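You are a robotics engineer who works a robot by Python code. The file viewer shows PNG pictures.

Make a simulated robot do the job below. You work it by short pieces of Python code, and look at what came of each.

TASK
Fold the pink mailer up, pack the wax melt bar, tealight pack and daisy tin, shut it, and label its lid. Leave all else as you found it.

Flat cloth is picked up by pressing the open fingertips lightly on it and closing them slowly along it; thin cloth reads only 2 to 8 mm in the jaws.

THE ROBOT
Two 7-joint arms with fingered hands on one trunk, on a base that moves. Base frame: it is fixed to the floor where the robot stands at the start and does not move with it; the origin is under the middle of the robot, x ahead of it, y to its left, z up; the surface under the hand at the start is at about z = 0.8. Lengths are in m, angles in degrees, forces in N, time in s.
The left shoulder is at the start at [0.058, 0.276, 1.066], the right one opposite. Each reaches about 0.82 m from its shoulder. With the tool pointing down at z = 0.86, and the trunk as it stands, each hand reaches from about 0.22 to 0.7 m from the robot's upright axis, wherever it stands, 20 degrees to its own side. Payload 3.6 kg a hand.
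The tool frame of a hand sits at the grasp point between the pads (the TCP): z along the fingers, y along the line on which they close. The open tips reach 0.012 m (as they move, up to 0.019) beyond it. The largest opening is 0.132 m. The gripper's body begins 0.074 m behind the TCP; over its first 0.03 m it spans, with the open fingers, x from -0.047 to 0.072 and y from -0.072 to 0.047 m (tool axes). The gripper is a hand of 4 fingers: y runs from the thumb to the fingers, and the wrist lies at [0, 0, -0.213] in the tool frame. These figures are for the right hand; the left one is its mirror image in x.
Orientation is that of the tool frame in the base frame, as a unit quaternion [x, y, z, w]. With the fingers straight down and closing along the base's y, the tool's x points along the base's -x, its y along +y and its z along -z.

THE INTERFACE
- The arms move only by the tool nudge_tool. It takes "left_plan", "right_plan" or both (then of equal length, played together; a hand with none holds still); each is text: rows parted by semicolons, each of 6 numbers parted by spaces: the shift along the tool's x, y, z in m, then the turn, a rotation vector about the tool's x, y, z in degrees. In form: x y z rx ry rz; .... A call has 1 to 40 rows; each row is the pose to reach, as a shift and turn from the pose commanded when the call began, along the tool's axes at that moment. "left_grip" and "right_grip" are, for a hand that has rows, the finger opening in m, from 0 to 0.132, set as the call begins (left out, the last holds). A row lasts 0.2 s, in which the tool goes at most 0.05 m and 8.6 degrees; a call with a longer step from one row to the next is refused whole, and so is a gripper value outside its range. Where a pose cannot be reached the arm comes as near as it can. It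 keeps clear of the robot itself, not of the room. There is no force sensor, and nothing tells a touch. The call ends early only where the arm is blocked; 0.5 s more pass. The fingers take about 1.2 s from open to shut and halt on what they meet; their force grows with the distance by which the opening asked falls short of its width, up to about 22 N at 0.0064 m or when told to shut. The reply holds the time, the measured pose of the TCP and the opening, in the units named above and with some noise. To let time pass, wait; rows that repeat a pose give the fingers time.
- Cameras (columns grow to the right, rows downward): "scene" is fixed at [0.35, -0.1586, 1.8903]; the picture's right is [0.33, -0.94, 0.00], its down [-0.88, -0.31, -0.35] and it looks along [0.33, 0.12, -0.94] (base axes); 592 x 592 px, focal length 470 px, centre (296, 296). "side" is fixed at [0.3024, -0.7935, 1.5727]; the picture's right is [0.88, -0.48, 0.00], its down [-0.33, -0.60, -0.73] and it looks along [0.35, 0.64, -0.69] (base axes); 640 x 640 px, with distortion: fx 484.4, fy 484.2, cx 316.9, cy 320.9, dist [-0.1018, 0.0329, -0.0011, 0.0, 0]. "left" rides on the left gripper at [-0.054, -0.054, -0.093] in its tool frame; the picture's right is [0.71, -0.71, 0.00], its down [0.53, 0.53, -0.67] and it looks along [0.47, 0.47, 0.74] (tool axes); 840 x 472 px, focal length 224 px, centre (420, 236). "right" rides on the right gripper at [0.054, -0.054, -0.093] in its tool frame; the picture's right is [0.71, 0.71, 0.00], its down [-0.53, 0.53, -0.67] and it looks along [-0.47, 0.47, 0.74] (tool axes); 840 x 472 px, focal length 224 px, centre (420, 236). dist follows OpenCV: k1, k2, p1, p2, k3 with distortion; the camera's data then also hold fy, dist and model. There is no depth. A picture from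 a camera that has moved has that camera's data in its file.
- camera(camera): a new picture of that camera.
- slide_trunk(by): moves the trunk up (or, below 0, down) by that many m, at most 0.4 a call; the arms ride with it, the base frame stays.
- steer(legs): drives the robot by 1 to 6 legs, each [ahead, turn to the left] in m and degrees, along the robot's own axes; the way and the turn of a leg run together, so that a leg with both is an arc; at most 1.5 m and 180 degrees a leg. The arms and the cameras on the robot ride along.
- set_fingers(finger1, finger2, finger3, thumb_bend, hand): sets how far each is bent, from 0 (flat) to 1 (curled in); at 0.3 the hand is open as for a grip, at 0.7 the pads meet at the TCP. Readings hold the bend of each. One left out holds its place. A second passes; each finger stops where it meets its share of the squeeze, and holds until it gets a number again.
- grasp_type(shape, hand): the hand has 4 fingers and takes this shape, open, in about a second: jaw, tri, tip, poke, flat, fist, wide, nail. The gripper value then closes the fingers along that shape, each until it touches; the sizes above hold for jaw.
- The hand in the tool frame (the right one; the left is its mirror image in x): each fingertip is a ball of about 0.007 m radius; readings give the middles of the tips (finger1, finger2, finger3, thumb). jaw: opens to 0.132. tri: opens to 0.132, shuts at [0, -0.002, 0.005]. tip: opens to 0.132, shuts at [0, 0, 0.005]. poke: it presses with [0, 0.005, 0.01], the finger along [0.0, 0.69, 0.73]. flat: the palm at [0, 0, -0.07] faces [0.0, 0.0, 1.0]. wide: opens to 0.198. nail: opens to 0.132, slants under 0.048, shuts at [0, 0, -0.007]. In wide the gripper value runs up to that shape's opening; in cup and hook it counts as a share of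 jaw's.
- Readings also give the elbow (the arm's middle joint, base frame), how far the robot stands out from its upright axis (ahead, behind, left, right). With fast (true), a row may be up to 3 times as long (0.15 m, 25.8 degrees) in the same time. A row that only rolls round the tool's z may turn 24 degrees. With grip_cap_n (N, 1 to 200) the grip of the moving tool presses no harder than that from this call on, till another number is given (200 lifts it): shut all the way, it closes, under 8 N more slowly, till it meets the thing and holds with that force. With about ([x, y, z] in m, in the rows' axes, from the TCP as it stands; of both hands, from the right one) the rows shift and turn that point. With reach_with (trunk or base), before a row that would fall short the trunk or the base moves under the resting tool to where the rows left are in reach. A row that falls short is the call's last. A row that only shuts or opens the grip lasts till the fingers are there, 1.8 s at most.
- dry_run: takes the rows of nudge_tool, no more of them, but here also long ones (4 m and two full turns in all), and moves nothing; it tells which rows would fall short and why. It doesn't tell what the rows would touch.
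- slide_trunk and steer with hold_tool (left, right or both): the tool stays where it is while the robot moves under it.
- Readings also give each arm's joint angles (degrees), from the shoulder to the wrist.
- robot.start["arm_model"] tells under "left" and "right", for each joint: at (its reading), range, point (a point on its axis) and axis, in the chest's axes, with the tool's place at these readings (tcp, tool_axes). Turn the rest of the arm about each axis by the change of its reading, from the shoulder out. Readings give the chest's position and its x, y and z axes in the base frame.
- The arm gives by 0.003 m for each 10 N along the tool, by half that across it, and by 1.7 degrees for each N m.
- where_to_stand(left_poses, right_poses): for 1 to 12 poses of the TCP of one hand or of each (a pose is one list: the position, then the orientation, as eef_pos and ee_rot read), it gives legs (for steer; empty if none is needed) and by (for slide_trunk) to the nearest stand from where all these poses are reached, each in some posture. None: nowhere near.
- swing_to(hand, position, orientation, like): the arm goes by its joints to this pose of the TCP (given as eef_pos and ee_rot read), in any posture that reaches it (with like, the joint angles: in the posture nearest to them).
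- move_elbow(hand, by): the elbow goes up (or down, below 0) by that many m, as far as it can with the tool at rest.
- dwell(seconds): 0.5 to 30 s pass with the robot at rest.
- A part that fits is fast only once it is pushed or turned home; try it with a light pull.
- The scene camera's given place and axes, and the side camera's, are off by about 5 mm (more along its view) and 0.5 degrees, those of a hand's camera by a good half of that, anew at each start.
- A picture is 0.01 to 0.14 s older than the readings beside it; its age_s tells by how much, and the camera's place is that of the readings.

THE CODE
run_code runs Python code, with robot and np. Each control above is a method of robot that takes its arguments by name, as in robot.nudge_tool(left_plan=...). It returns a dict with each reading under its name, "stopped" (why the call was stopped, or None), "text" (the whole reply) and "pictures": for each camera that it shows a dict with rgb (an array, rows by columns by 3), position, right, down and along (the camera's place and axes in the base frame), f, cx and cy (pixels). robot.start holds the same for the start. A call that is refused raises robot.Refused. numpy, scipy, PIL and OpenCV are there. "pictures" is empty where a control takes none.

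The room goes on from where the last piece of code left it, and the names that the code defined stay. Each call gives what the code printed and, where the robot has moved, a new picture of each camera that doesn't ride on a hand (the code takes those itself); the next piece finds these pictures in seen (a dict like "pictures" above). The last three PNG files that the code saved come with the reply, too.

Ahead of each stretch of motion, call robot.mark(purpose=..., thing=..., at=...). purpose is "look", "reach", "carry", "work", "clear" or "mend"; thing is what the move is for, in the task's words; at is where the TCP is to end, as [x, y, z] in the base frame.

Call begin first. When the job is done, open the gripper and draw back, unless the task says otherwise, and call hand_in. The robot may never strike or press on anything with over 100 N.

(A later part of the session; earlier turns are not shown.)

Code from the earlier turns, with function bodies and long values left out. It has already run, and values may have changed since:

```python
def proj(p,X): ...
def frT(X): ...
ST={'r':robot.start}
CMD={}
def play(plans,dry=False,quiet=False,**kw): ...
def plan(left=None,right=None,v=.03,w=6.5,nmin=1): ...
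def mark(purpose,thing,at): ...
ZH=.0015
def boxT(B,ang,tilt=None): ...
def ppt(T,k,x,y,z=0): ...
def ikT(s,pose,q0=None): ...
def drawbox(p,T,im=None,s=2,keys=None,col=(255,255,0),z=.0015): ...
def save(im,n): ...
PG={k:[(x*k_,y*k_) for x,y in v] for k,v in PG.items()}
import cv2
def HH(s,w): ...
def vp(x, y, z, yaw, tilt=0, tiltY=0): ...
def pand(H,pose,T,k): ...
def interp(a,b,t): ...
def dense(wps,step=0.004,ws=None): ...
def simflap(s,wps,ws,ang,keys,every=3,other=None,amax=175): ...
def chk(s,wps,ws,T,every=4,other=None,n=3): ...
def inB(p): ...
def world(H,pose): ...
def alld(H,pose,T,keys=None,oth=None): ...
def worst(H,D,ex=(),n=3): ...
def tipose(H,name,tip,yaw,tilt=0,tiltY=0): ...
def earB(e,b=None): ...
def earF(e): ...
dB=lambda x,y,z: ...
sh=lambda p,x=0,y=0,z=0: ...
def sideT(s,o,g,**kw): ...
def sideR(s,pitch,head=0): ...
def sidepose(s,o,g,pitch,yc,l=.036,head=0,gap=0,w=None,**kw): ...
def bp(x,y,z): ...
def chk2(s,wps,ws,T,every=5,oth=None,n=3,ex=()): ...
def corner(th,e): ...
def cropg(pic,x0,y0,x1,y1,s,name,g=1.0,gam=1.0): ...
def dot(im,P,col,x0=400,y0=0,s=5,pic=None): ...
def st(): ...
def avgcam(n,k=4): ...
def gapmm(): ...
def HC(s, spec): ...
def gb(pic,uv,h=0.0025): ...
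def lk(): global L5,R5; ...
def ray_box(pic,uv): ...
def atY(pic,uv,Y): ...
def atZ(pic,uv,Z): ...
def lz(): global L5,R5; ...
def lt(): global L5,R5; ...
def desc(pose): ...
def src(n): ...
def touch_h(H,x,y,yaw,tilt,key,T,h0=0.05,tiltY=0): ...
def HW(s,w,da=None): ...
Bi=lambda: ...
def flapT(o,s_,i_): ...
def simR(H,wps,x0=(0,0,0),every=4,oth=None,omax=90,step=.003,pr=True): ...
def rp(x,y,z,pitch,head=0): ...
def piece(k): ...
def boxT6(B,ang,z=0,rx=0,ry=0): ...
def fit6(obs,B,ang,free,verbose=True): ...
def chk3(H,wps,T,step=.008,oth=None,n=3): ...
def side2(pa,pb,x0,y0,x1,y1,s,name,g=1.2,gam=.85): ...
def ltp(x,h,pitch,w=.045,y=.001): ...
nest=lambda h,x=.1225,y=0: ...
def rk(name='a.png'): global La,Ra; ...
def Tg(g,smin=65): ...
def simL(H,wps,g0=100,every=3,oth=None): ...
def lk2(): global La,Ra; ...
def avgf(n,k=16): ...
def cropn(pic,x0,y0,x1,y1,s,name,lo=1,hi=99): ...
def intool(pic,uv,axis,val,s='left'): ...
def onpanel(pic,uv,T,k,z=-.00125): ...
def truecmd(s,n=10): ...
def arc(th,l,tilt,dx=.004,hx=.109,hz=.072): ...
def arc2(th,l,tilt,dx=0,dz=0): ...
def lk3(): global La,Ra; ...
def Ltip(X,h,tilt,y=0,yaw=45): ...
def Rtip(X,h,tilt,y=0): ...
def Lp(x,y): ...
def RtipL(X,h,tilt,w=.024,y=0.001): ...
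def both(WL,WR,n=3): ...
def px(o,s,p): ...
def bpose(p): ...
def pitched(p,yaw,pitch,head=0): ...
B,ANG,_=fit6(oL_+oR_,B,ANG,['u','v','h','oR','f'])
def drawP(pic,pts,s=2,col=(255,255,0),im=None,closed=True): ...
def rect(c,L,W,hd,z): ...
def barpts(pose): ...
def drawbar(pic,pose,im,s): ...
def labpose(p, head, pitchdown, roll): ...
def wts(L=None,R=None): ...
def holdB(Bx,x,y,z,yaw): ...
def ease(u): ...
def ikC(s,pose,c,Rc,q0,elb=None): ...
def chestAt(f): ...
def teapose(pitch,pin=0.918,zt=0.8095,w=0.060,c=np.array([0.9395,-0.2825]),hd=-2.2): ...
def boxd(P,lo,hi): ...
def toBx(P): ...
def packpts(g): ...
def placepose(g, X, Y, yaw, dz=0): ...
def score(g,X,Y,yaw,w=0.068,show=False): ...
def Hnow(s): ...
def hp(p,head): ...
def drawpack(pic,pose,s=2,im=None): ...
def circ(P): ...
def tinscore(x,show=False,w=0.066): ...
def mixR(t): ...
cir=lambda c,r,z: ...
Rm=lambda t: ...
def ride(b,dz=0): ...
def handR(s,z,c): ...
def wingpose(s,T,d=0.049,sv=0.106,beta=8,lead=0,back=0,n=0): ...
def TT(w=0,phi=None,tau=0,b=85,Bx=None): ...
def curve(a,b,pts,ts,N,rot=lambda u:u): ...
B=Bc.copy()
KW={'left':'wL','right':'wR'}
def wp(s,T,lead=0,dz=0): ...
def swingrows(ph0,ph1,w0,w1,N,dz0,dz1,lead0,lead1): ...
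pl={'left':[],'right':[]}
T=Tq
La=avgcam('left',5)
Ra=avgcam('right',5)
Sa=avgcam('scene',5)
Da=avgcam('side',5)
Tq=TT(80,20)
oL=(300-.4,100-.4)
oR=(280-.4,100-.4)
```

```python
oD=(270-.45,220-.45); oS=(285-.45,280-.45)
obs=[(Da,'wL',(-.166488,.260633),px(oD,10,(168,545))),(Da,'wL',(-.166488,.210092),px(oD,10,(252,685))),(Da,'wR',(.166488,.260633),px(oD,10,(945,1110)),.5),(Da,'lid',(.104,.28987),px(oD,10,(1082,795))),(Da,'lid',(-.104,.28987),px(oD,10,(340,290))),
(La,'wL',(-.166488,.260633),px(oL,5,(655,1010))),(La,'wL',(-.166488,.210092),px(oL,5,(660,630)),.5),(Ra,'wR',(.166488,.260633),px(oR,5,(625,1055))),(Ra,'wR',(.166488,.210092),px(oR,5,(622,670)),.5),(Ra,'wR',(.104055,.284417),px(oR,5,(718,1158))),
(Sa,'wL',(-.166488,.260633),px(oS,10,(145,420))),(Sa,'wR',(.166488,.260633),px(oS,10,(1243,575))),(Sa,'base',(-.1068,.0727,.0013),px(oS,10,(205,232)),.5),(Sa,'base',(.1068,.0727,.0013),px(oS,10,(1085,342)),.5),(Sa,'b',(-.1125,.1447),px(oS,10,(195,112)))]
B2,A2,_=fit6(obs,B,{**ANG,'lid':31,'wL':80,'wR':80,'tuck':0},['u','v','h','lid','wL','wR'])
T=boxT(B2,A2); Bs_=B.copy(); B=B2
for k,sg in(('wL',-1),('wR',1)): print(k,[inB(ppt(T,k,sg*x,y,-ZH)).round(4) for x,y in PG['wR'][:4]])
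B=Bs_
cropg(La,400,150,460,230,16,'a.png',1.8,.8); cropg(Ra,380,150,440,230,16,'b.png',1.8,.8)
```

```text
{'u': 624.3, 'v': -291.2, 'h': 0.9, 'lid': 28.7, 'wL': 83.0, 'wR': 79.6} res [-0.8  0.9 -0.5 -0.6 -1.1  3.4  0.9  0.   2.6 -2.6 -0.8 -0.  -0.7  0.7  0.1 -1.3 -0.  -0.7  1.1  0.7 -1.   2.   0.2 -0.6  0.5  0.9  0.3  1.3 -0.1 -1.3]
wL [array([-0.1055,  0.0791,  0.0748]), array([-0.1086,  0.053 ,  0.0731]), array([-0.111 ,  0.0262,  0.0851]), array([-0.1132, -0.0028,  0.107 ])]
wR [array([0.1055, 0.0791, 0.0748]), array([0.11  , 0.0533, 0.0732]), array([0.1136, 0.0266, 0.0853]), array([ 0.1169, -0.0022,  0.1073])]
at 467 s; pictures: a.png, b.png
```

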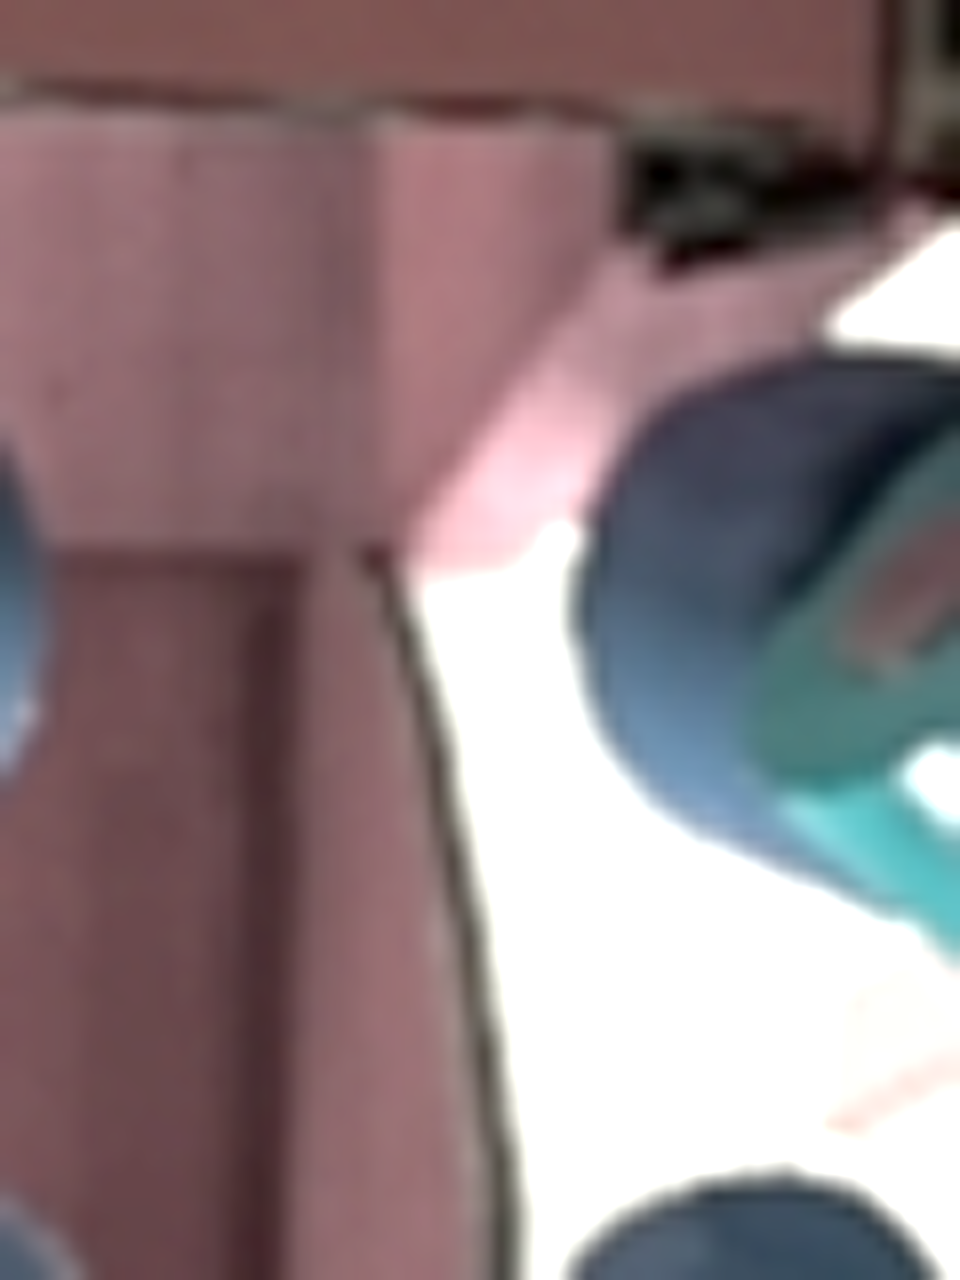

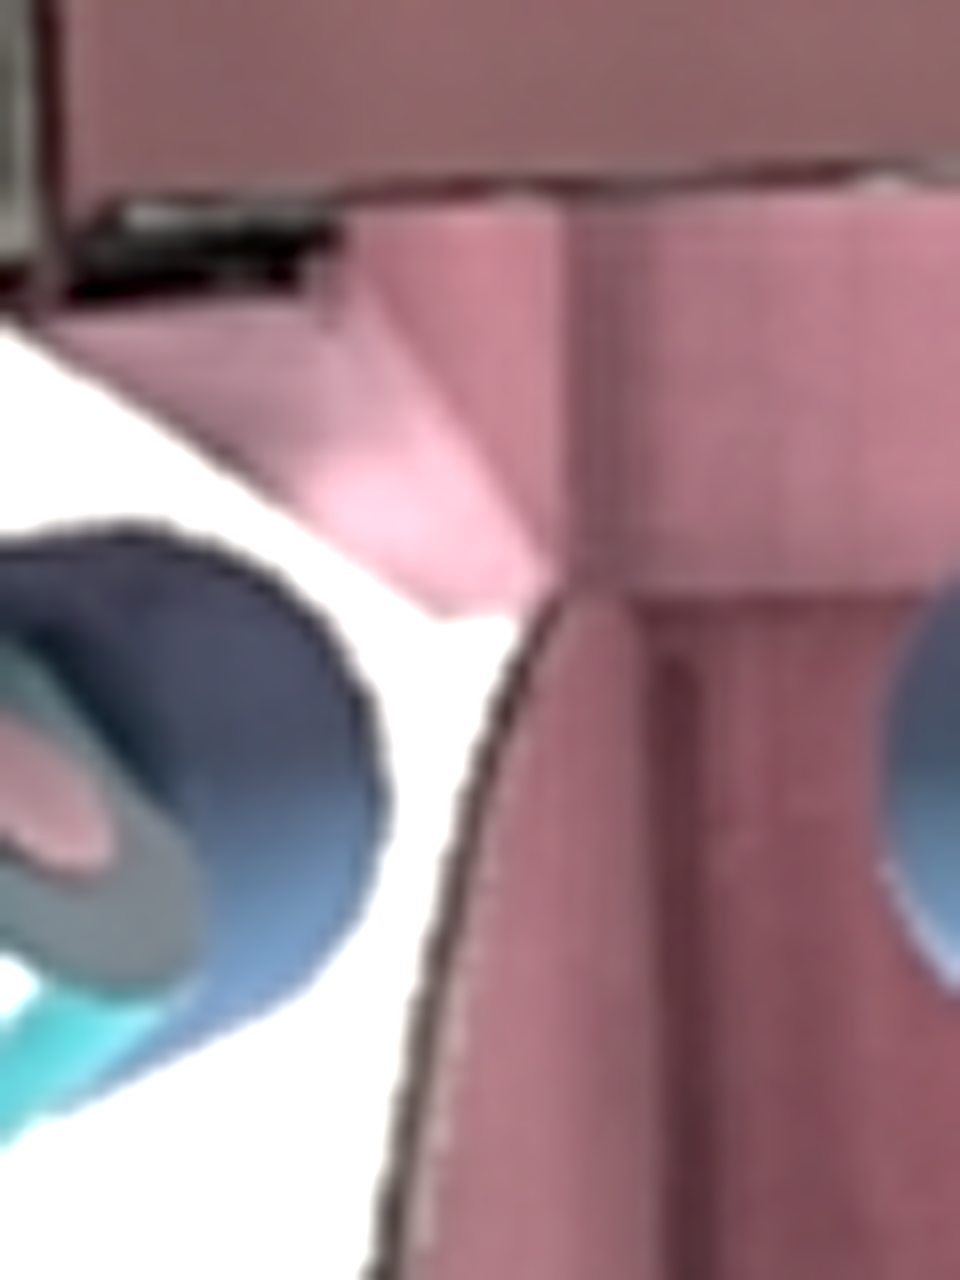

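```python
La=avgcam('left',12); Ra=avgcam('right',12)
B=B2; T=boxT(B,A2)
def zoom(pic,x0,y0,x1,y1,s,g,gam,polys,name):
    im=pic['rgb'][y0:y1,x0:x1].astype(np.float32)/255
    im=cv2.resize(np.ascontiguousarray(im),None,fx=s,fy=s,interpolation=cv2.INTER_LANCZOS4)
    im=(np.clip(np.clip(im*g,0,1)**gam,0,1)*255).astype(np.uint8); raw=im.copy()
    for P,col in polys:
        uv=(proj(pic,np.array([frT(np.array(p)) for p in P]))+.5-np.array([x0,y0]))*s
        cv2.polylines(im,[uv.round().astype(np.int32)],False,col,1,cv2.LINE_AA)
        for q in uv: cv2.circle(im,tuple(int(x) for x in q.round()),3,col,1)
    save(np.concatenate([raw,im],1),name)
for pic,k,sg,box,name in((La,'wL',-1,(412,160,448,215),'a.png'),(Ra,'wR',1,(394,160,430,215),'b.png')):
    polys=[([ppt(T,k,sg*x,y,z) for x,y in PG['wR'][:4]],c) for z,c in((-ZH,(255,255,0)),(ZH,(0,255,255)))]
    polys+=[([bp(sg*x,y,0.074) for y in(-.07,0,.026,.053,.07)],(0,255,0)) for x in(.109,.118)]
    zoom(pic,*box,22,2.2,.9,polys,name)
```

```text
at 467 s; pictures: a.png, b.png
```

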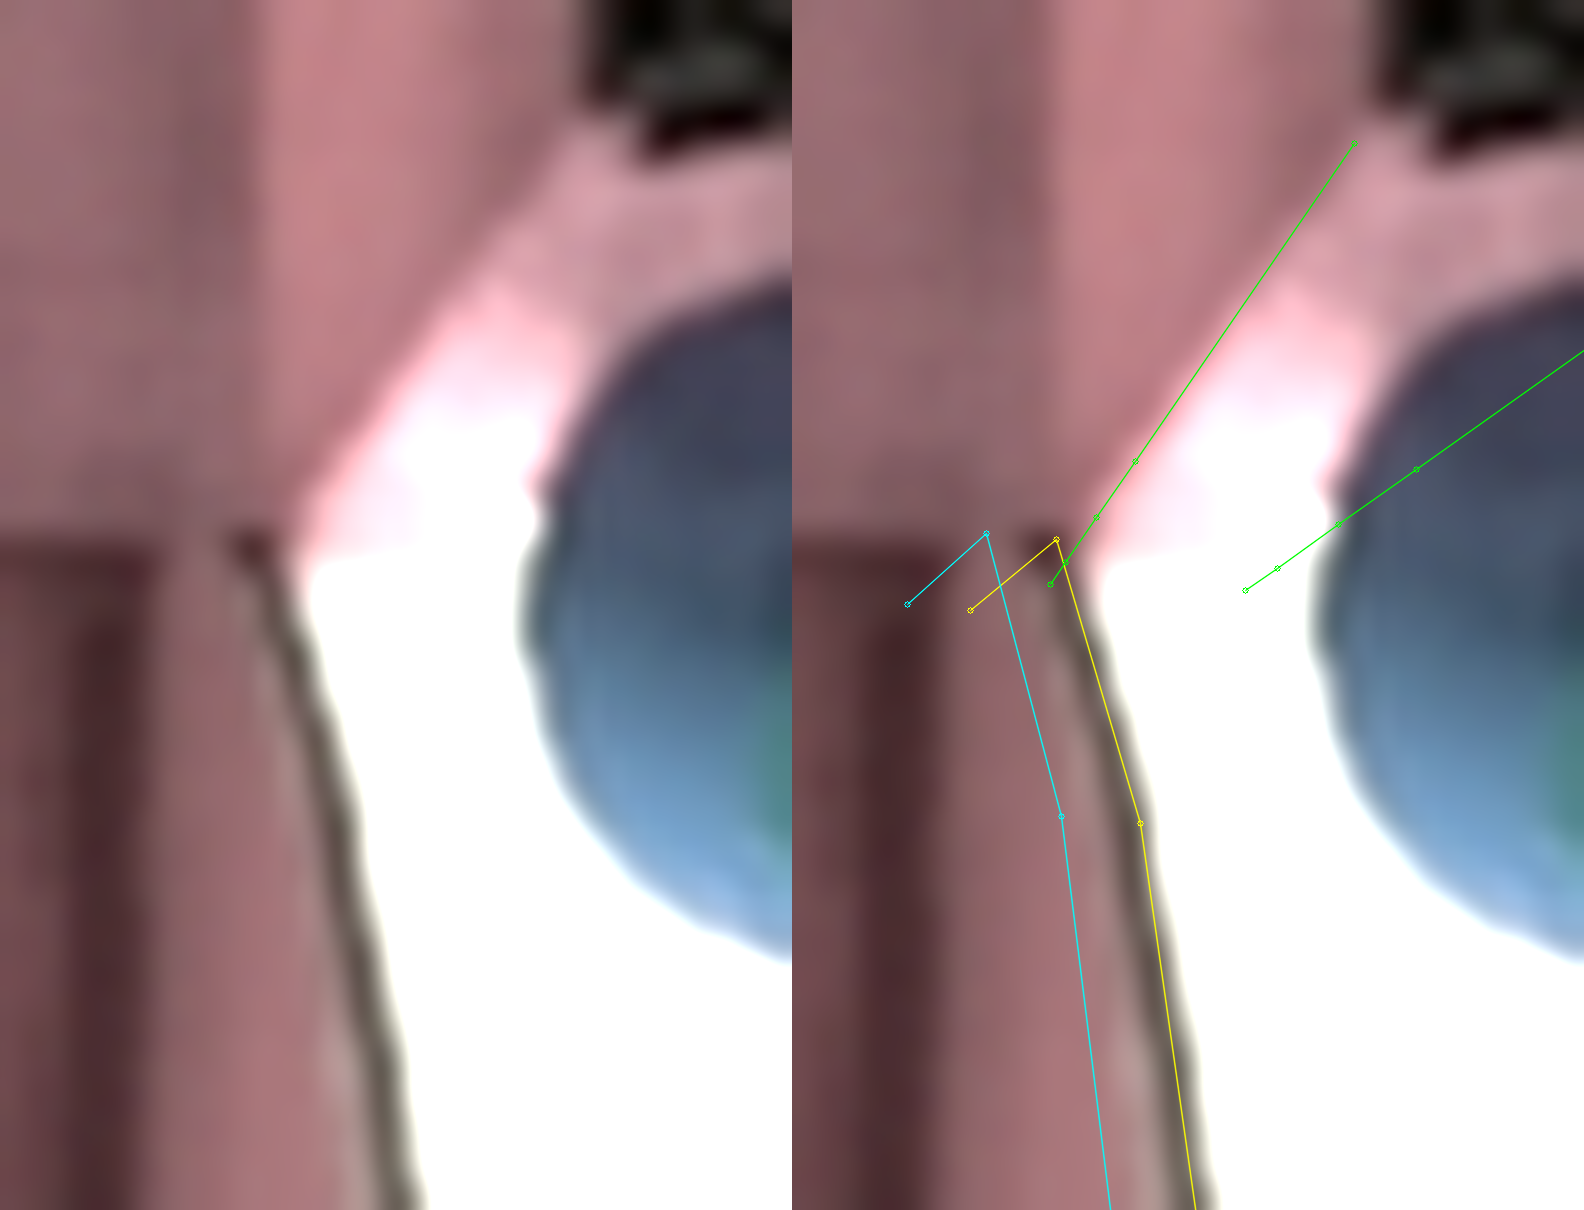

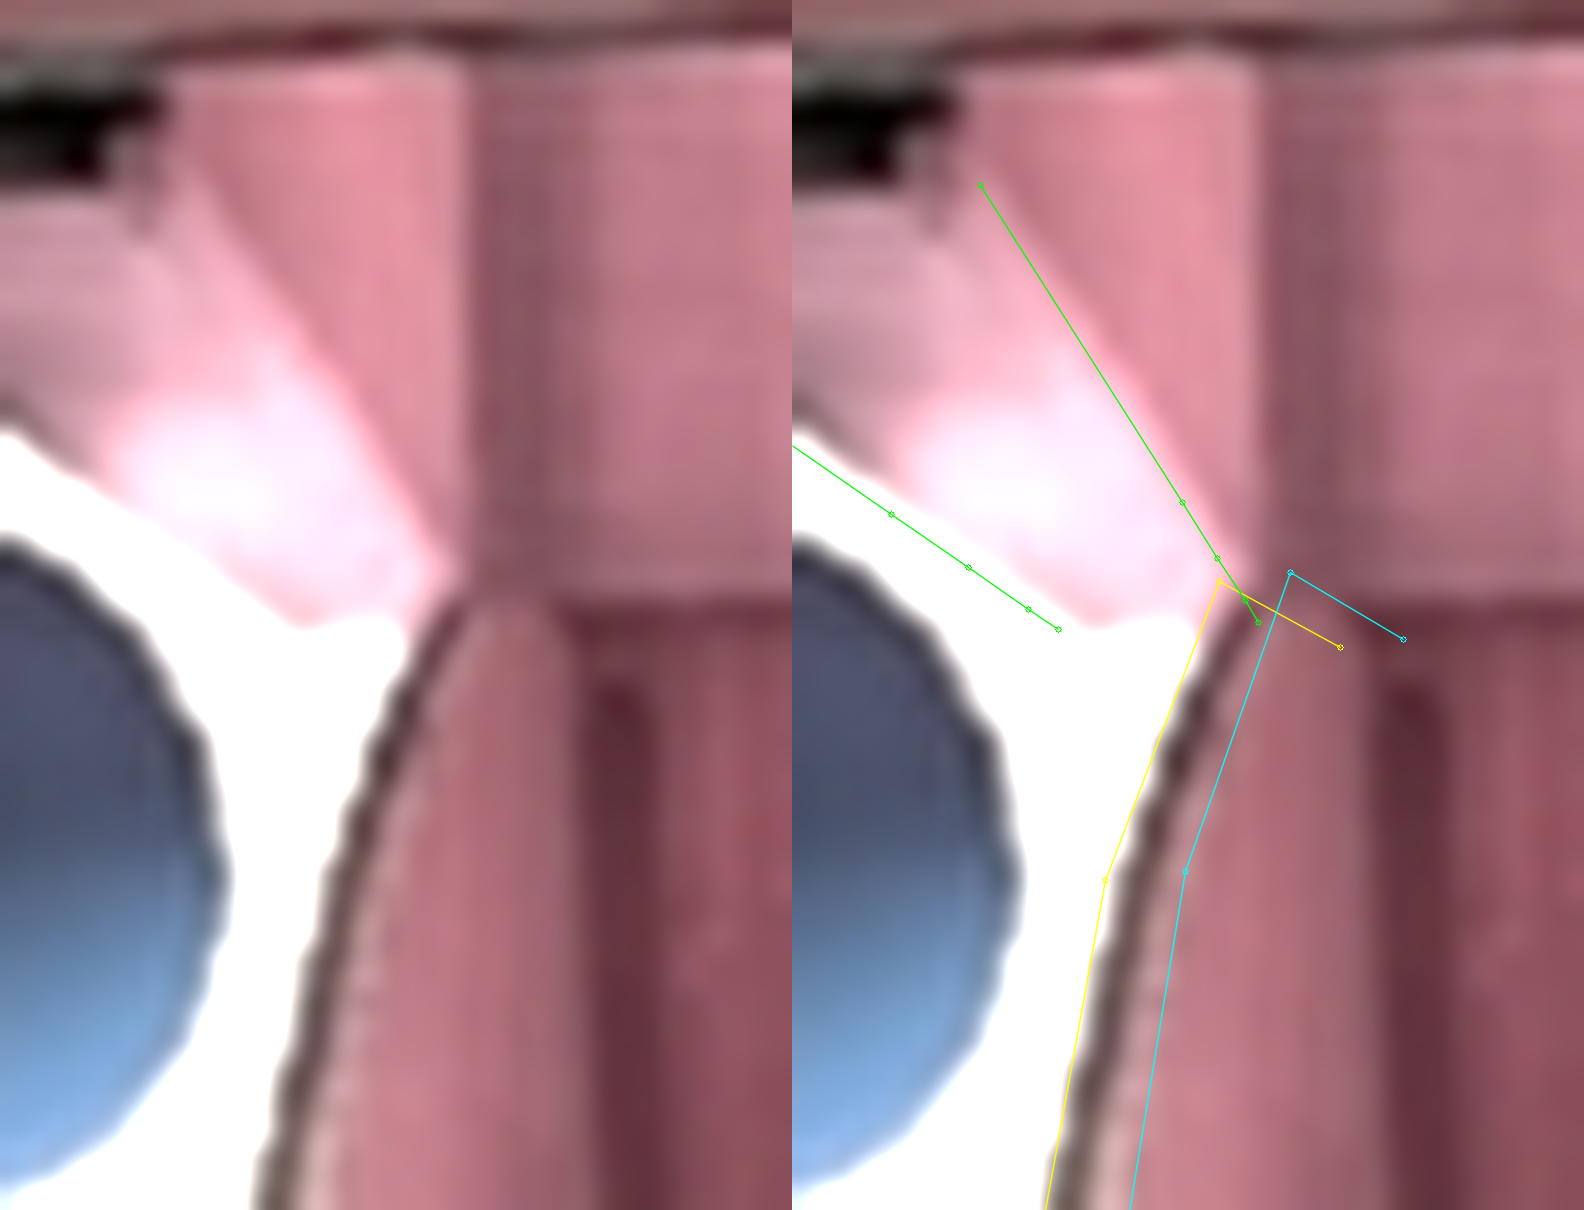

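```python
Bc=B.copy(); print(Bc)
def TC(phi,tau,w=None):
    if w is None: w=np.interp(phi,[24,46],[81,87])
    return TT(w,phi,tau)
WC=0.080; XC=0.012
def Lcup(phi,tau,pitch,rr=None,gap=0,w=WC,X=XC,r0=0.060):
    if rr is None: rr=r0-0.007*np.radians(phi+tau-24-pitch)
    Tq=TC(phi,tau); P=ppt(Tq,'tuck',X,0.2898675+rr,-(ZH+0.0068+gap))
    R=vp(0,0,0,45,0,-pitch)[1]; r=w/2+.007
    return (P-R@np.array([-r/2,-r/2,.005]),R)
def Rhold(X,Y,h,tilt=50,w=0.045):
    R=vp(0,0,0,135,tilt)[1]; r=w/2+.007
    return (bp(X,Y,h)-R@np.array([r/2,r/2,.005]),R)
HLw=HW('left',WC); HRh=HW('right',0.045); rh=Rhold(0.1145,-0.005,0.081)
PATH=[(24,0,0),(35,1,0),(45,5,2),(55,9,5),(65,14,8),(69,20,10),(70,30,13),(69,45,17),(66,60,21),(63,75,25),(61,90,28),(61.5,98,30),(64,100,30),(67,100,30)]
q=ST['r']['left_joint angles']
def rearinfo(p,Tq,w=WC):
    r=w/2+.007; P=p[0]+p[1]@np.array([r/2,r/2,.005]); L=(np.linalg.inv(Tq['lid'])@np.r_[P,1])[:3]; return round(L[1]-.144686,4),round(-L[2]-0.0068,4)
for ph,ta,pi in PATH:
    p=Lcup(ph,ta,pi); Tq=TC(ph,ta); q,e,el=ikT('left',p,q)
    D=alld(HLw,p,Tq,keys=['lid','tuck','f'],oth=(HRh,rh))
    print(ph,ta,pi,inB(p[0]).round(3),worst(HLw,D,ex=[('thtip','tuck'),('f1tip','tuck')],n=3),'rear s,gap',rearinfo(p,Tq),'tip',inB(ppt(Tq,'tuck',0,.35676,-ZH))[1:].round(3),np.round(q),round(e,1))
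print(worst(HRh,alld(HRh,rh,TC(60,10)),n=5))
```

```text
[ 0.6243 -0.2912  0.8591]
24 0 0 [0.012 0.037 0.268] [(0, 'f1d', 'tuck'), (52, 'thtip', 'lid'), (153, 'f1tip', 'other')] rear s,gap (np.float64(0.1781), np.float64(0.0607)) tip [-0.005  0.266] [  69.   17.  -49.   85.   67. -109.   22.] 0.0
35 1 0 [0.012 0.002 0.248] [(1, 'f1d', 'tuck'), (51, 'thtip', 'lid'), (138, 'f2tip', 'other')] rear s,gap (np.float64(0.1657), np.float64(0.0534)) tip [-0.041  0.246] [  65.   18.  -50.   94.   66. -110.   28.] 0.0
45 5 2 [ 0.012 -0.028  0.224] [(2, 'f1d', 'tuck'), (45, 'f2tip', 'lid'), (119, 'f1tip', 'other')] rear s,gap (np.float64(0.1574), np.float64(0.0436)) tip [-0.073  0.219] [  60.   19.  -53.  102.   62. -110.   33.] 0.0
55 9 5 [ 0.012 -0.053  0.195] [(2, 'f1d', 'tuck'), (34, 'f2tip', 'lid'), (103, 'f2tip', 'other')] rear s,gap (np.float64(0.1506), np.float64(0.0339)) tip [-0.098  0.186] [  56.   20.  -57.  108.   57. -108.   37.] 0.0
65 14 8 [ 0.012 -0.071  0.161] [(3, 'f1d', 'tuck'), (23, 'f2tip', 'lid'), (75, 'f1tip', 'f')] rear s,gap (np.float64(0.1441), np.float64(0.0228)) tip [-0.117  0.148] [  52.   20.  -62.  112.   50. -105.   39.] 0.0
69 20 10 [ 0.012 -0.077  0.144] [(3, 'f1d', 'tuck'), (15, 'f2tip', 'lid'), (60, 'f1tip', 'f')] rear s,gap (np.float64(0.1411), np.float64(0.0155)) tip [-0.122  0.127] [  50.   20.  -65.  112.   46. -103.   40.] 0.0
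70 30 13 [ 0.012 -0.078  0.133] [(3, 'f1d', 'tuck'), (9, 'f3tip', 'lid'), (49, 'f1tip', 'f')] rear s,gap (np.float64(0.1389), np.float64(0.0089)) tip [-0.122  0.112] [  49.   21.  -68.  113.   41. -102.   41.] 0.0
69 45 17 [ 0.012 -0.075  0.125] [(2, 'f3tip', 'lid'), (4, 'f1d', 'tuck'), (39, 'thtip', 'f')] rear s,gap (np.float64(0.1348), np.float64(0.0024)) tip [-0.117  0.098] [  49.   21.  -70.  114.   36. -100.   42.] 0.0
66 60 21 [ 0.012 -0.069  0.125] [(-1, 'f2tip', 'lid'), (4, 'f1d', 'tuck'), (32, 'thtip', 'f')] rear s,gap (np.float64(0.1304), np.float64(-0.0005)) tip [-0.108  0.093] [  49.   21.  -72.  115.   32. -100.   44.] 0.0
63 75 25 [ 0.012 -0.06   0.126] [(-1, 'f2tip', 'lid'), (4, 'thd', 'tuck'), (28, 'f1tip', 'f')] rear s,gap (np.float64(0.125), np.float64(-0.0012)) tip [-0.095  0.089] [ 49.  21. -74. 115.  27. -99.  44.] 0.0
61 90 28 [ 0.012 -0.05   0.125] [(-1, 'f3tip', 'lid'), (4, 'thd', 'tuck'), (24, 'thtip', 'f')] rear s,gap (np.float64(0.1173), np.float64(-0.0005)) tip [-0.081  0.085] [ 50.  22. -75. 115.  24. -98.  45.] 0.0
61.5 98 30 [ 0.012 -0.045  0.121] [(0, 'f2tip', 'lid'), (4, 'f1d', 'tuck'), (20, 'thtip', 'f')] rear s,gap (np.float64(0.1121), np.float64(0.0006)) tip [-0.072  0.079] [ 49.  22. -76. 114.  22. -97.  45.] 0.0
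64 100 30 [ 0.012 -0.045  0.114] [(-1, 'f2tip', 'lid'), (3, 'f1d', 'tuck'), (14, 'f1tip', 'f')] rear s,gap (np.float64(0.1081), np.float64(-0.0005)) tip [-0.07   0.072] [ 49.  21. -77. 113.  21. -96.  45.] 0.0
67 100 30 [ 0.012 -0.046  0.107] [(-2, 'f2tip', 'lid'), (3, 'f1d', 'tuck'), (7, 'thtip', 'f')] rear s,gap (np.float64(0.1053), np.float64(-0.0022)) tip [-0.07   0.064] [ 48.  21. -77. 112.  20. -95.  45.] 0.0
[(0, 'f1tip', 'sR'), (0, 'f1tip', 'wR'), (0, 'f2tip', 'oR'), (1, 'f1tip', 'iR'), (3, 'f1tip', 'eFR')]
at 467 s; pictures: none, as the robot has not moved
```

```python
T=boxT(B,A2)
WL=[vp(-0.097,-0.060,0.122,45,0,-50),vp(-0.065,-0.078,0.195,45,0,-31),vp(-0.025,-0.066,0.27,45,0,-13),vp(0.003,-0.02,0.298,45,0,-4),vp(0.012,0.032,0.294,45,0,0),Lcup(23.7,0,0,gap=0.006)]
rhov=Rhold(0.142,-0.005,0.092)
a=CMD['right']
WR=[(bp(0.115,-0.055,0.110),interp(a,rhov,.08)[1]),(bp(0.145,-0.058,0.112),interp(a,rhov,.3)[1]),(bp(0.168,-0.04,0.10),interp(a,rhov,.65)[1]),rhov]
pl=plan(left=WL,right=WR,v=.028)
qL=ST['r']['left_joint angles']; qR=ST['r']['right_joint angles']
for i,(l,r_) in enumerate(zip(pl['left'],pl['right'])):
    Hl=HW('left',min(WC,0.03+0.025*i)); qL,e,el=ikT('left',l,qL); qR,e2,er=ikT('right',r_,qR)
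    print(inB(l[0]).round(3),worst(Hl,alld(Hl,l,T,oth=(HRh,r_)),n=1),worst(HRh,alld(HRh,r_,T),n=2),round(qL[5]),round(e,1),er.round(2))
LL=pl['left']+[Lcup(ph,ta,pi+(5 if 40<ta<99 else 0)) for ph,ta,pi in PATH]; RR=pl['right']+[rh]*len(PATH)
play({'left':LL,'right':RR},dry=True)
```

```text
[-0.101 -0.052  0.11 ] [(13, 'thtip', 'oL')] [(11, 'f1m', 'f'), (12, 'thtip', 'oR')] -92 0.0 [ 0.54 -0.65  1.14]
[-0.095 -0.062  0.127] [(15, 'f3tip', 'wL')] [(15, 'f1m', 'f'), (16, 'f1tip', 'iR')] -94 0.0 [ 0.54 -0.67  1.15]
[-0.086 -0.07   0.15 ] [(17, 'f3tip', 'wL')] [(16, 'f1tip', 'iR'), (16, 'f1tip', 'sR')] -96 0.0 [ 0.55 -0.7   1.16]
[-0.074 -0.076  0.175] [(35, 'f3tip', 'wL')] [(15, 'f2m', 'wR'), (19, 'f1tip', 'oR')] -99 0.0 [ 0.55 -0.73  1.17]
[-0.061 -0.078  0.202] [(44, 'f2m', 'tuck')] [(16, 'f2m', 'wR'), (23, 'f1tip', 'oR')] -100 0.0 [ 0.54 -0.75  1.19]
[-0.047 -0.075  0.232] [(29, 'f3m', 'tuck')] [(20, 'f2m', 'wR'), (26, 'f1tip', 'oR')] -101 0.0 [ 0.54 -0.78  1.21]
[-0.032 -0.07   0.26 ] [(22, 'f3d', 'tuck')] [(24, 'f2m', 'wR'), (30, 'f1tip', 'oR')] -103 0.0 [ 0.53 -0.8   1.22]
[-0.017 -0.059  0.28 ] [(16, 'f3tip', 'tuck')] [(27, 'f2m', 'wR'), (32, 'f1tip', 'oR')] -103 0.0 [ 0.53 -0.81  1.23]
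[-0.002 -0.033  0.295] [(20, 'f2tip', 'tuck')] [(28, 'f2tip', 'wR'), (32, 'f1tip', 'oR')] -104 0.0 [ 0.53 -0.81  1.24]
[ 0.006 -0.007  0.298] [(34, 'f1tip', 'tuck')] [(26, 'f2tip', 'wR'), (31, 'f1tip', 'oR')] -103 0.0 [ 0.53 -0.81  1.24]
[0.011 0.021 0.296] [(17, 'thtip', 'tuck')] [(25, 'f2tip', 'wR'), (29, 'f1tip', 'oR')] -103 0.0 [ 0.53 -0.8   1.25]
[0.012 0.037 0.29 ] [(12, 'f1tip', 'tuck')] [(23, 'f2tip', 'wR'), (26, 'f1tip', 'oR')] -102 0.0 [ 0.54 -0.79  1.24]
[0.012 0.044 0.271] [(6, 'f1tip', 'tuck')] [(20, 'f2tip', 'wR'), (23, 'f1tip', 'oR')] -100 0.0 [ 0.54 -0.78  1.24]
dry: every row is in reach
left fingertips at the last pose, as now bent (base frame): [[0.616, -0.211, 0.896], [0.642, -0.206, 0.911], [0.636, -0.176, 0.912], [0.61, -0.181, 0.896]]
right fingertips at the last pose, as now bent (base frame): [[0.671, -0.292, 0.875], [0.7, -0.286, 0.875], [0.704, -0.304, 0.852], [0.675, -0.311, 0.853]]
at 467 s; pictures: scene, side
```

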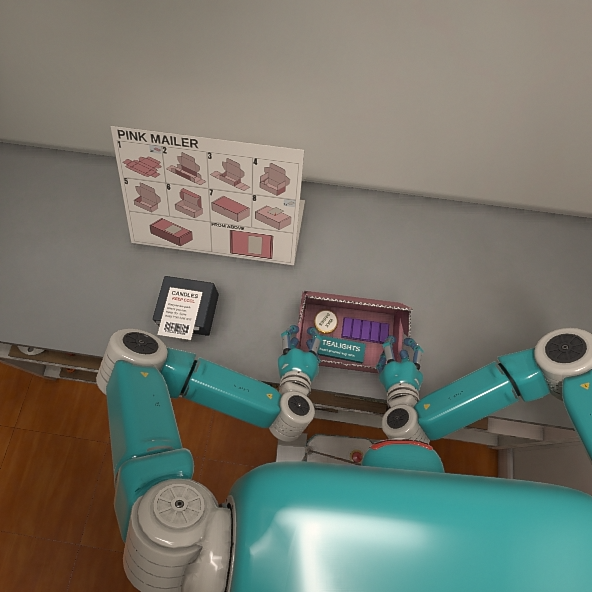

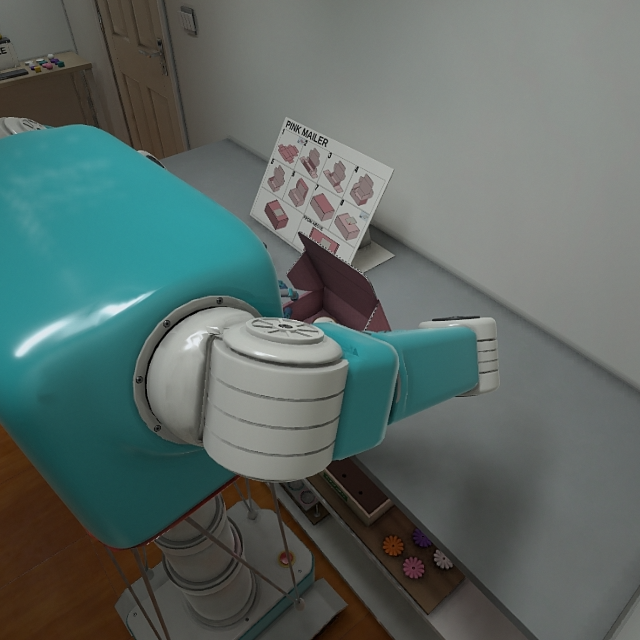

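```python
mark('reach','pink mailer',pl['left'][-1][0])
play({s:pl[s][:4] for s in pl},quiet=True)
play({s:pl[s][4:] for s in pl},left_grip=WC,right_grip=0.045)
La=avgcam('left',3); Ra=avgcam('right',3); Sa=avgcam('scene',3)
save(drawbox(La,T),'a.png'); save(drawbox(Ra,T),'b.png'); save(drawbox(Sa,T,s=8)[1950:3350,2100:3700],'c.png')
```

```text
TEXT ["left joints allow a turn about the tool's z of: [210.0, -200.0]", "right joints allow a turn about the tool's z of: [190.0, -130.0]"]
TEXT ["left joints allow a turn about the tool's z of: [190.0, -150.0]", "right joints allow a turn about the tool's z of: [120.0, -330.0]"]
left p [ 0.6683 -0.3038  1.0726] err mm [-0.1 -1.2  2. ] rot err [-0.1  0.1 -0.1] w 0.08 q [80.8, 24.4, -65.6, 83.5, 82.6, -95.1, 25.0] elbow [ 0.536 -0.047  1.265]
right p [ 0.6229 -0.4489  0.8785] err mm [ 1.2  1.6 -0.7] rot err [0.  0.1 0.2] w 0.0463 q [73.3, 46.3, -117.9, 93.5, 20.1, 16.0, 89.3] elbow [ 0.547 -0.778  1.241]
at 471 s; pictures: scene, side, a.png, b.png, c.png
```

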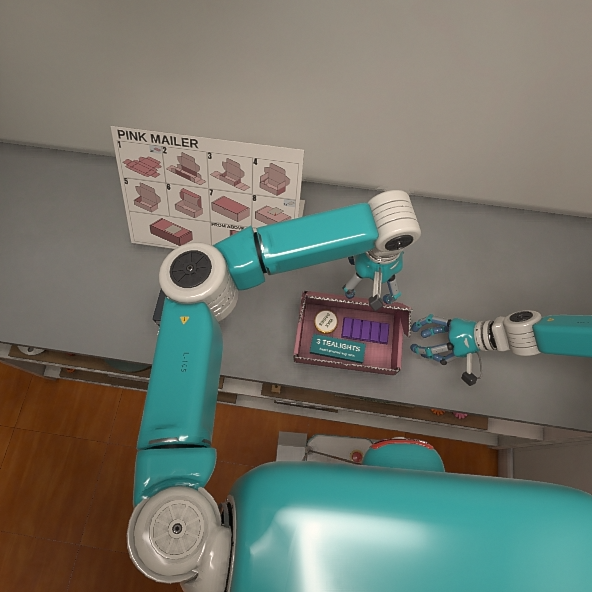

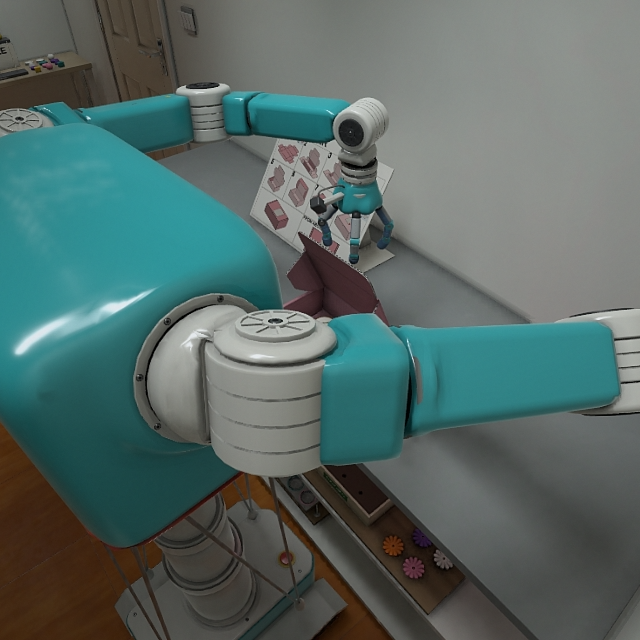

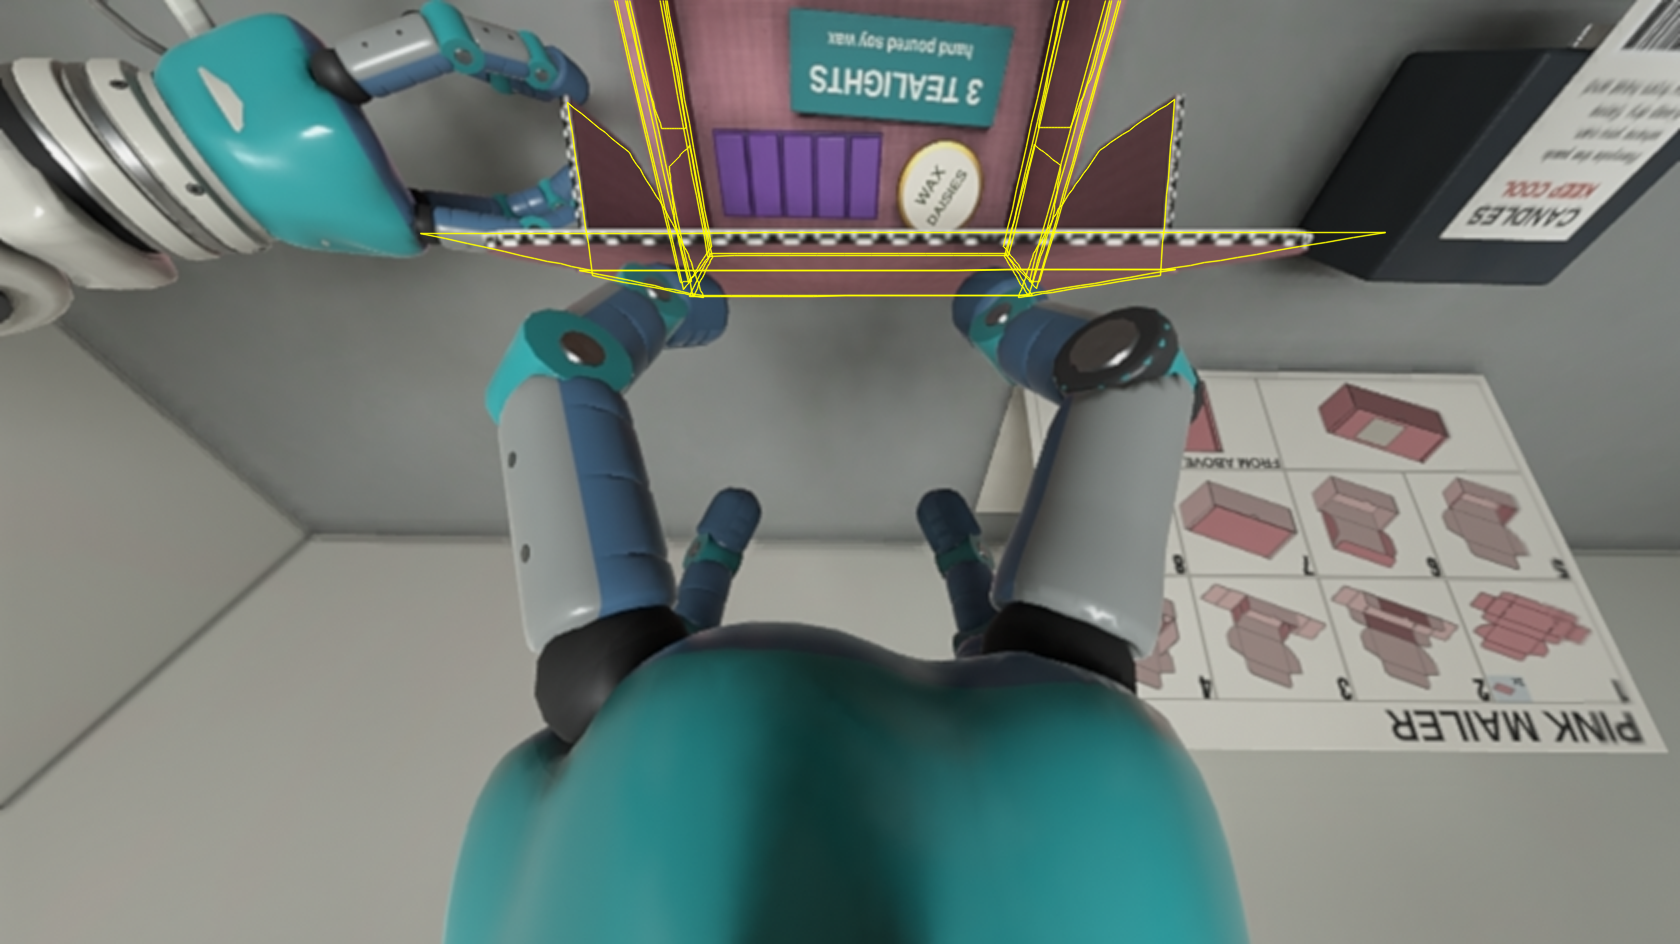

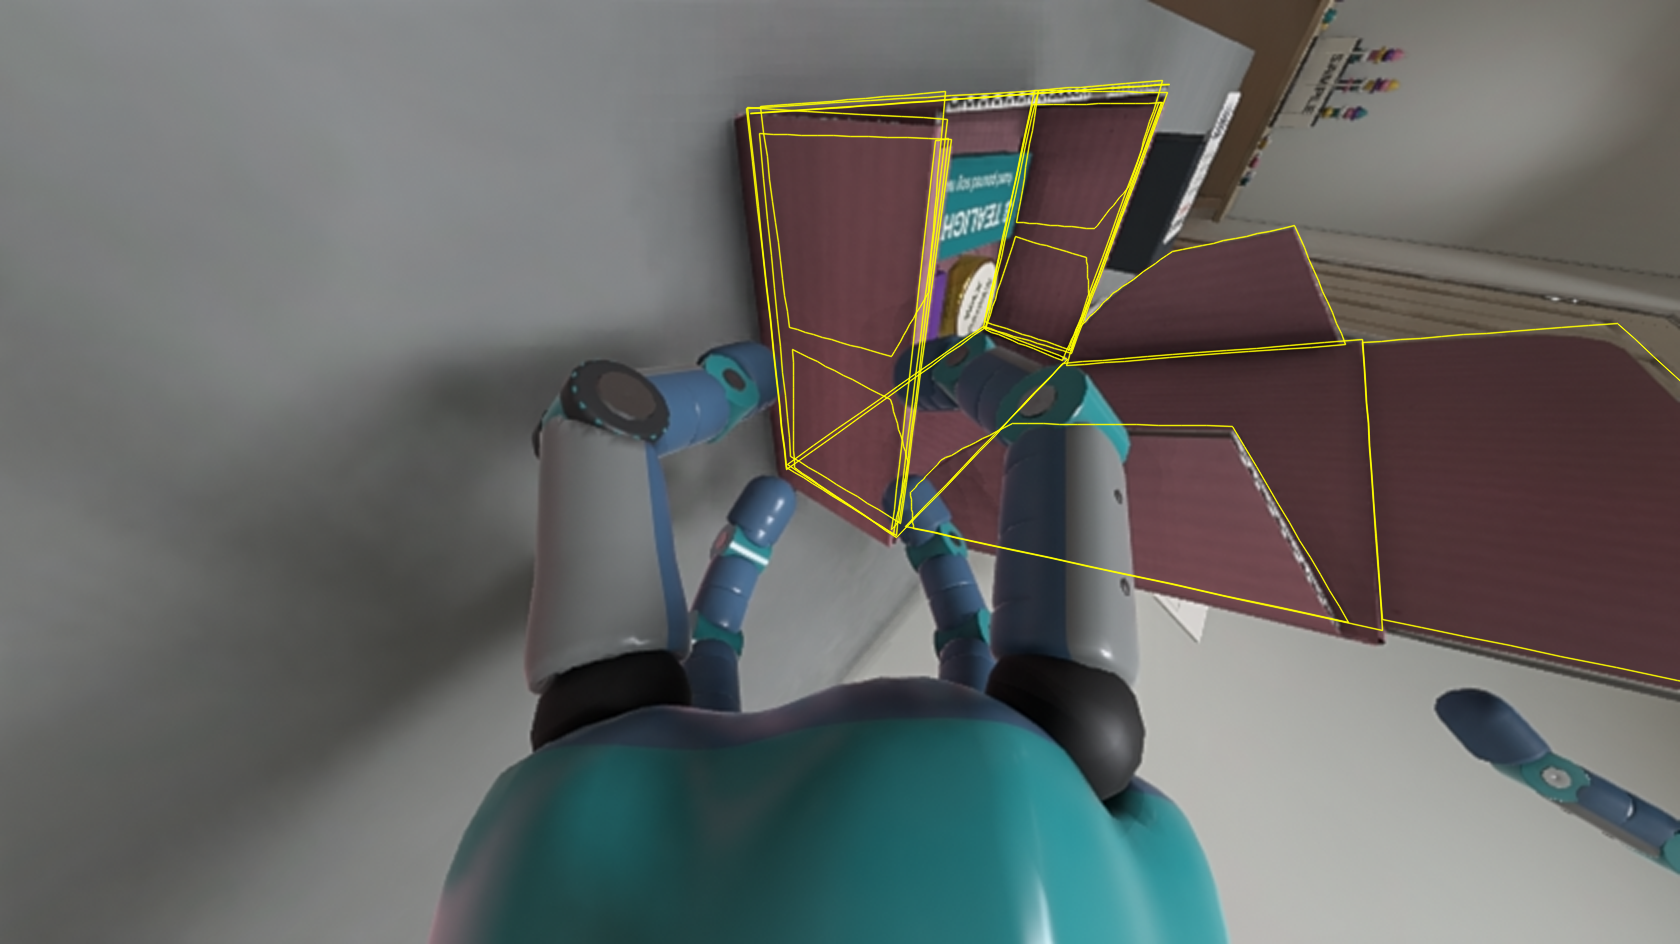

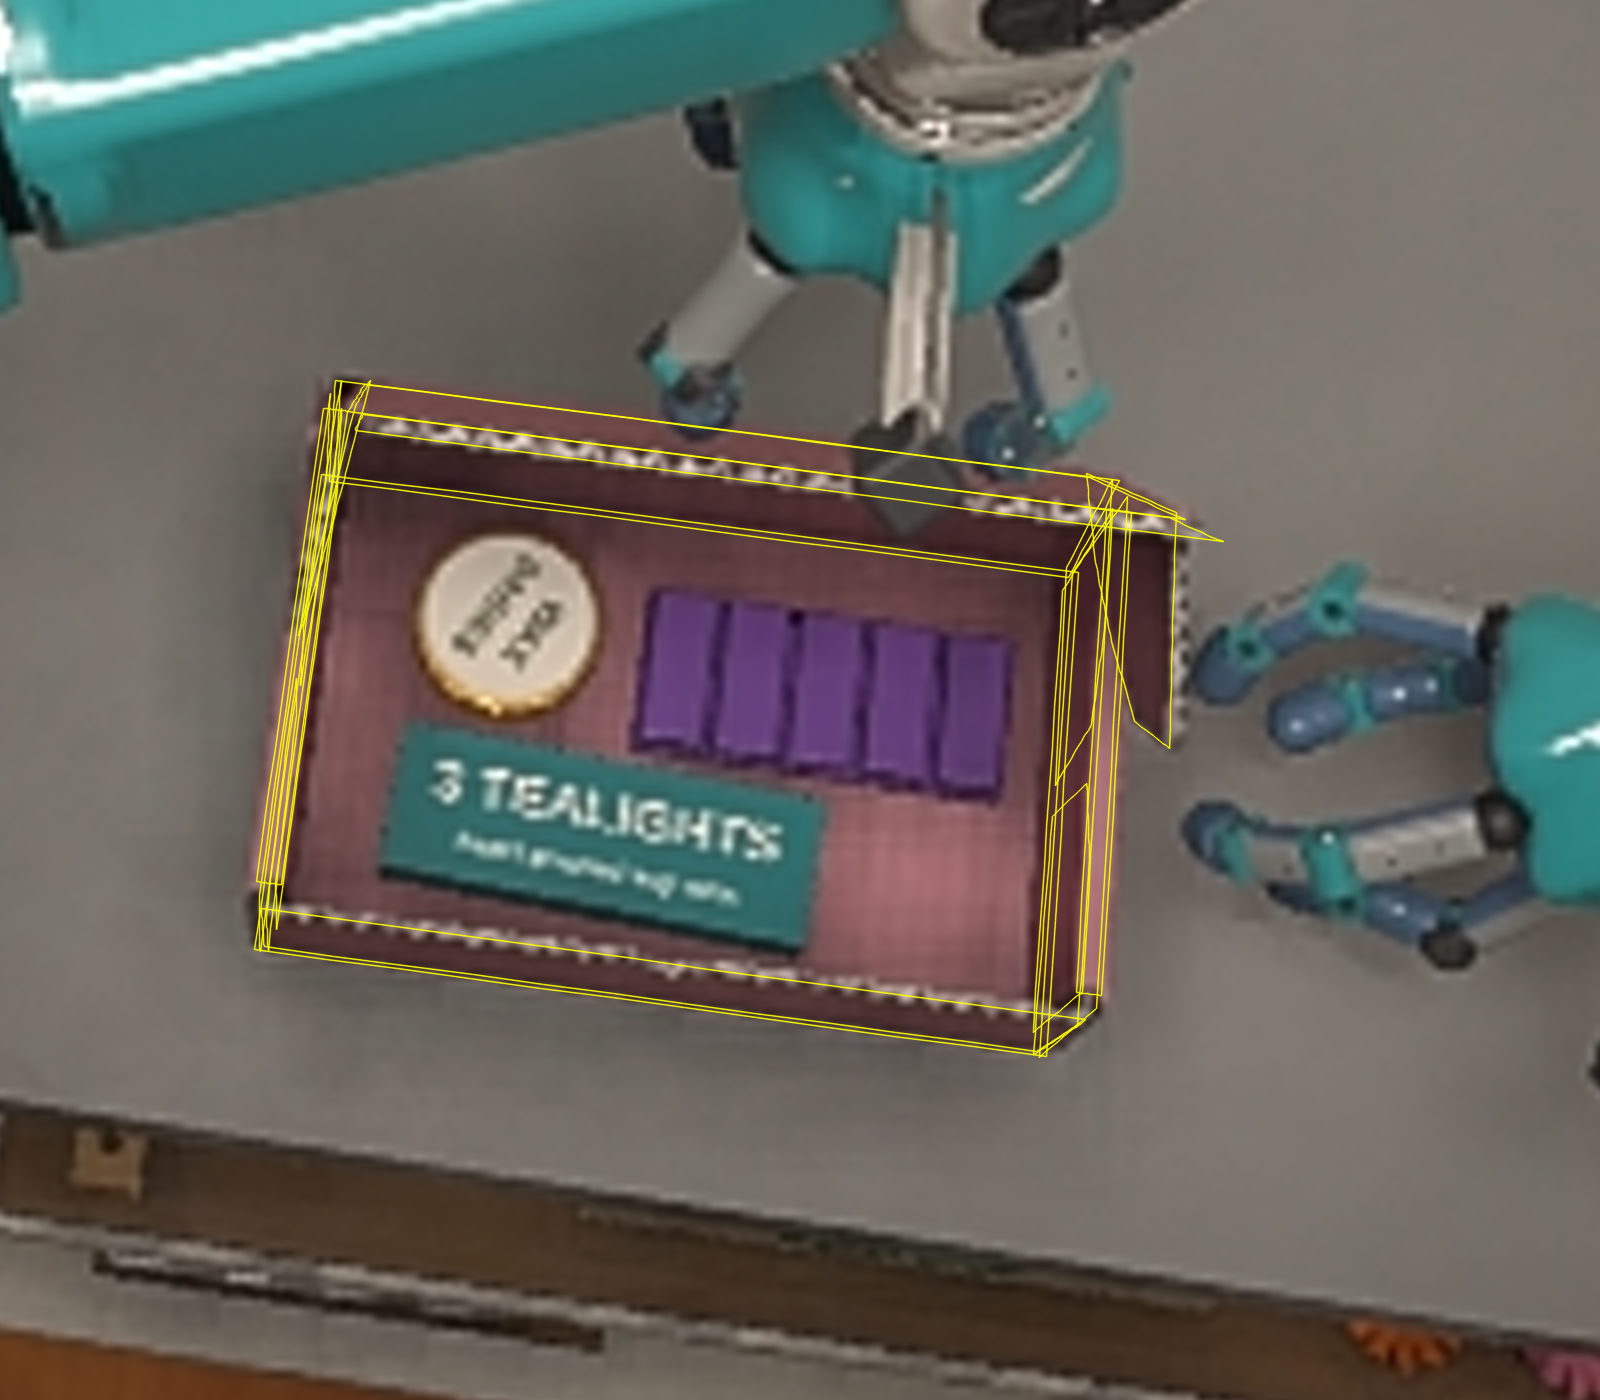

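```python
OL=np.array([0.0005,0.0005,-0.002])
def Lc(*a,**k):
    p=Lcup(*a,**k); return (p[0]+OL,p[1])
mark('work','pink mailer',Lc(67,100,30)[0])
rowsL=[Lc(25,0,0),Lc(28,0,0),Lc(32,1,0),Lc(36.5,2,0),Lc(41,3.5,1),Lc(45,5,2)]
play({'left':rowsL})
def lk(Tq):
    global La,Ra,Sa
    La=avgcam('left',3); Ra=avgcam('right',3); Sa=avgcam('scene',3)
    save(drawbox(La,Tq,keys=['lid','tuck','wL','wR','f']),'a.png'); save(drawbox(Ra,Tq,s=3,keys=['lid','tuck','wR','f','oR'])[0:1100,950:2520],'b.png'); cropg(Sa,280,280,440,400,9,'c.png',1.2,.9)
lk(TC(45,5))
```

```text
TEXT ["left joints allow a turn about the tool's z of: [210.0, -140.0]"]
left p [ 0.5975 -0.3048  1.0215] err mm [ 0.4 -1.6 -0.3] rot err [-0.1  0.2 -0.2] w 0.0797 q [73.7, 27.0, -69.4, 102.2, 76.0, -92.8, 39.0] elbow [ 0.521 -0.021  1.23 ]
at 472 s; pictures: scene, side, a.png, b.png, c.png
```

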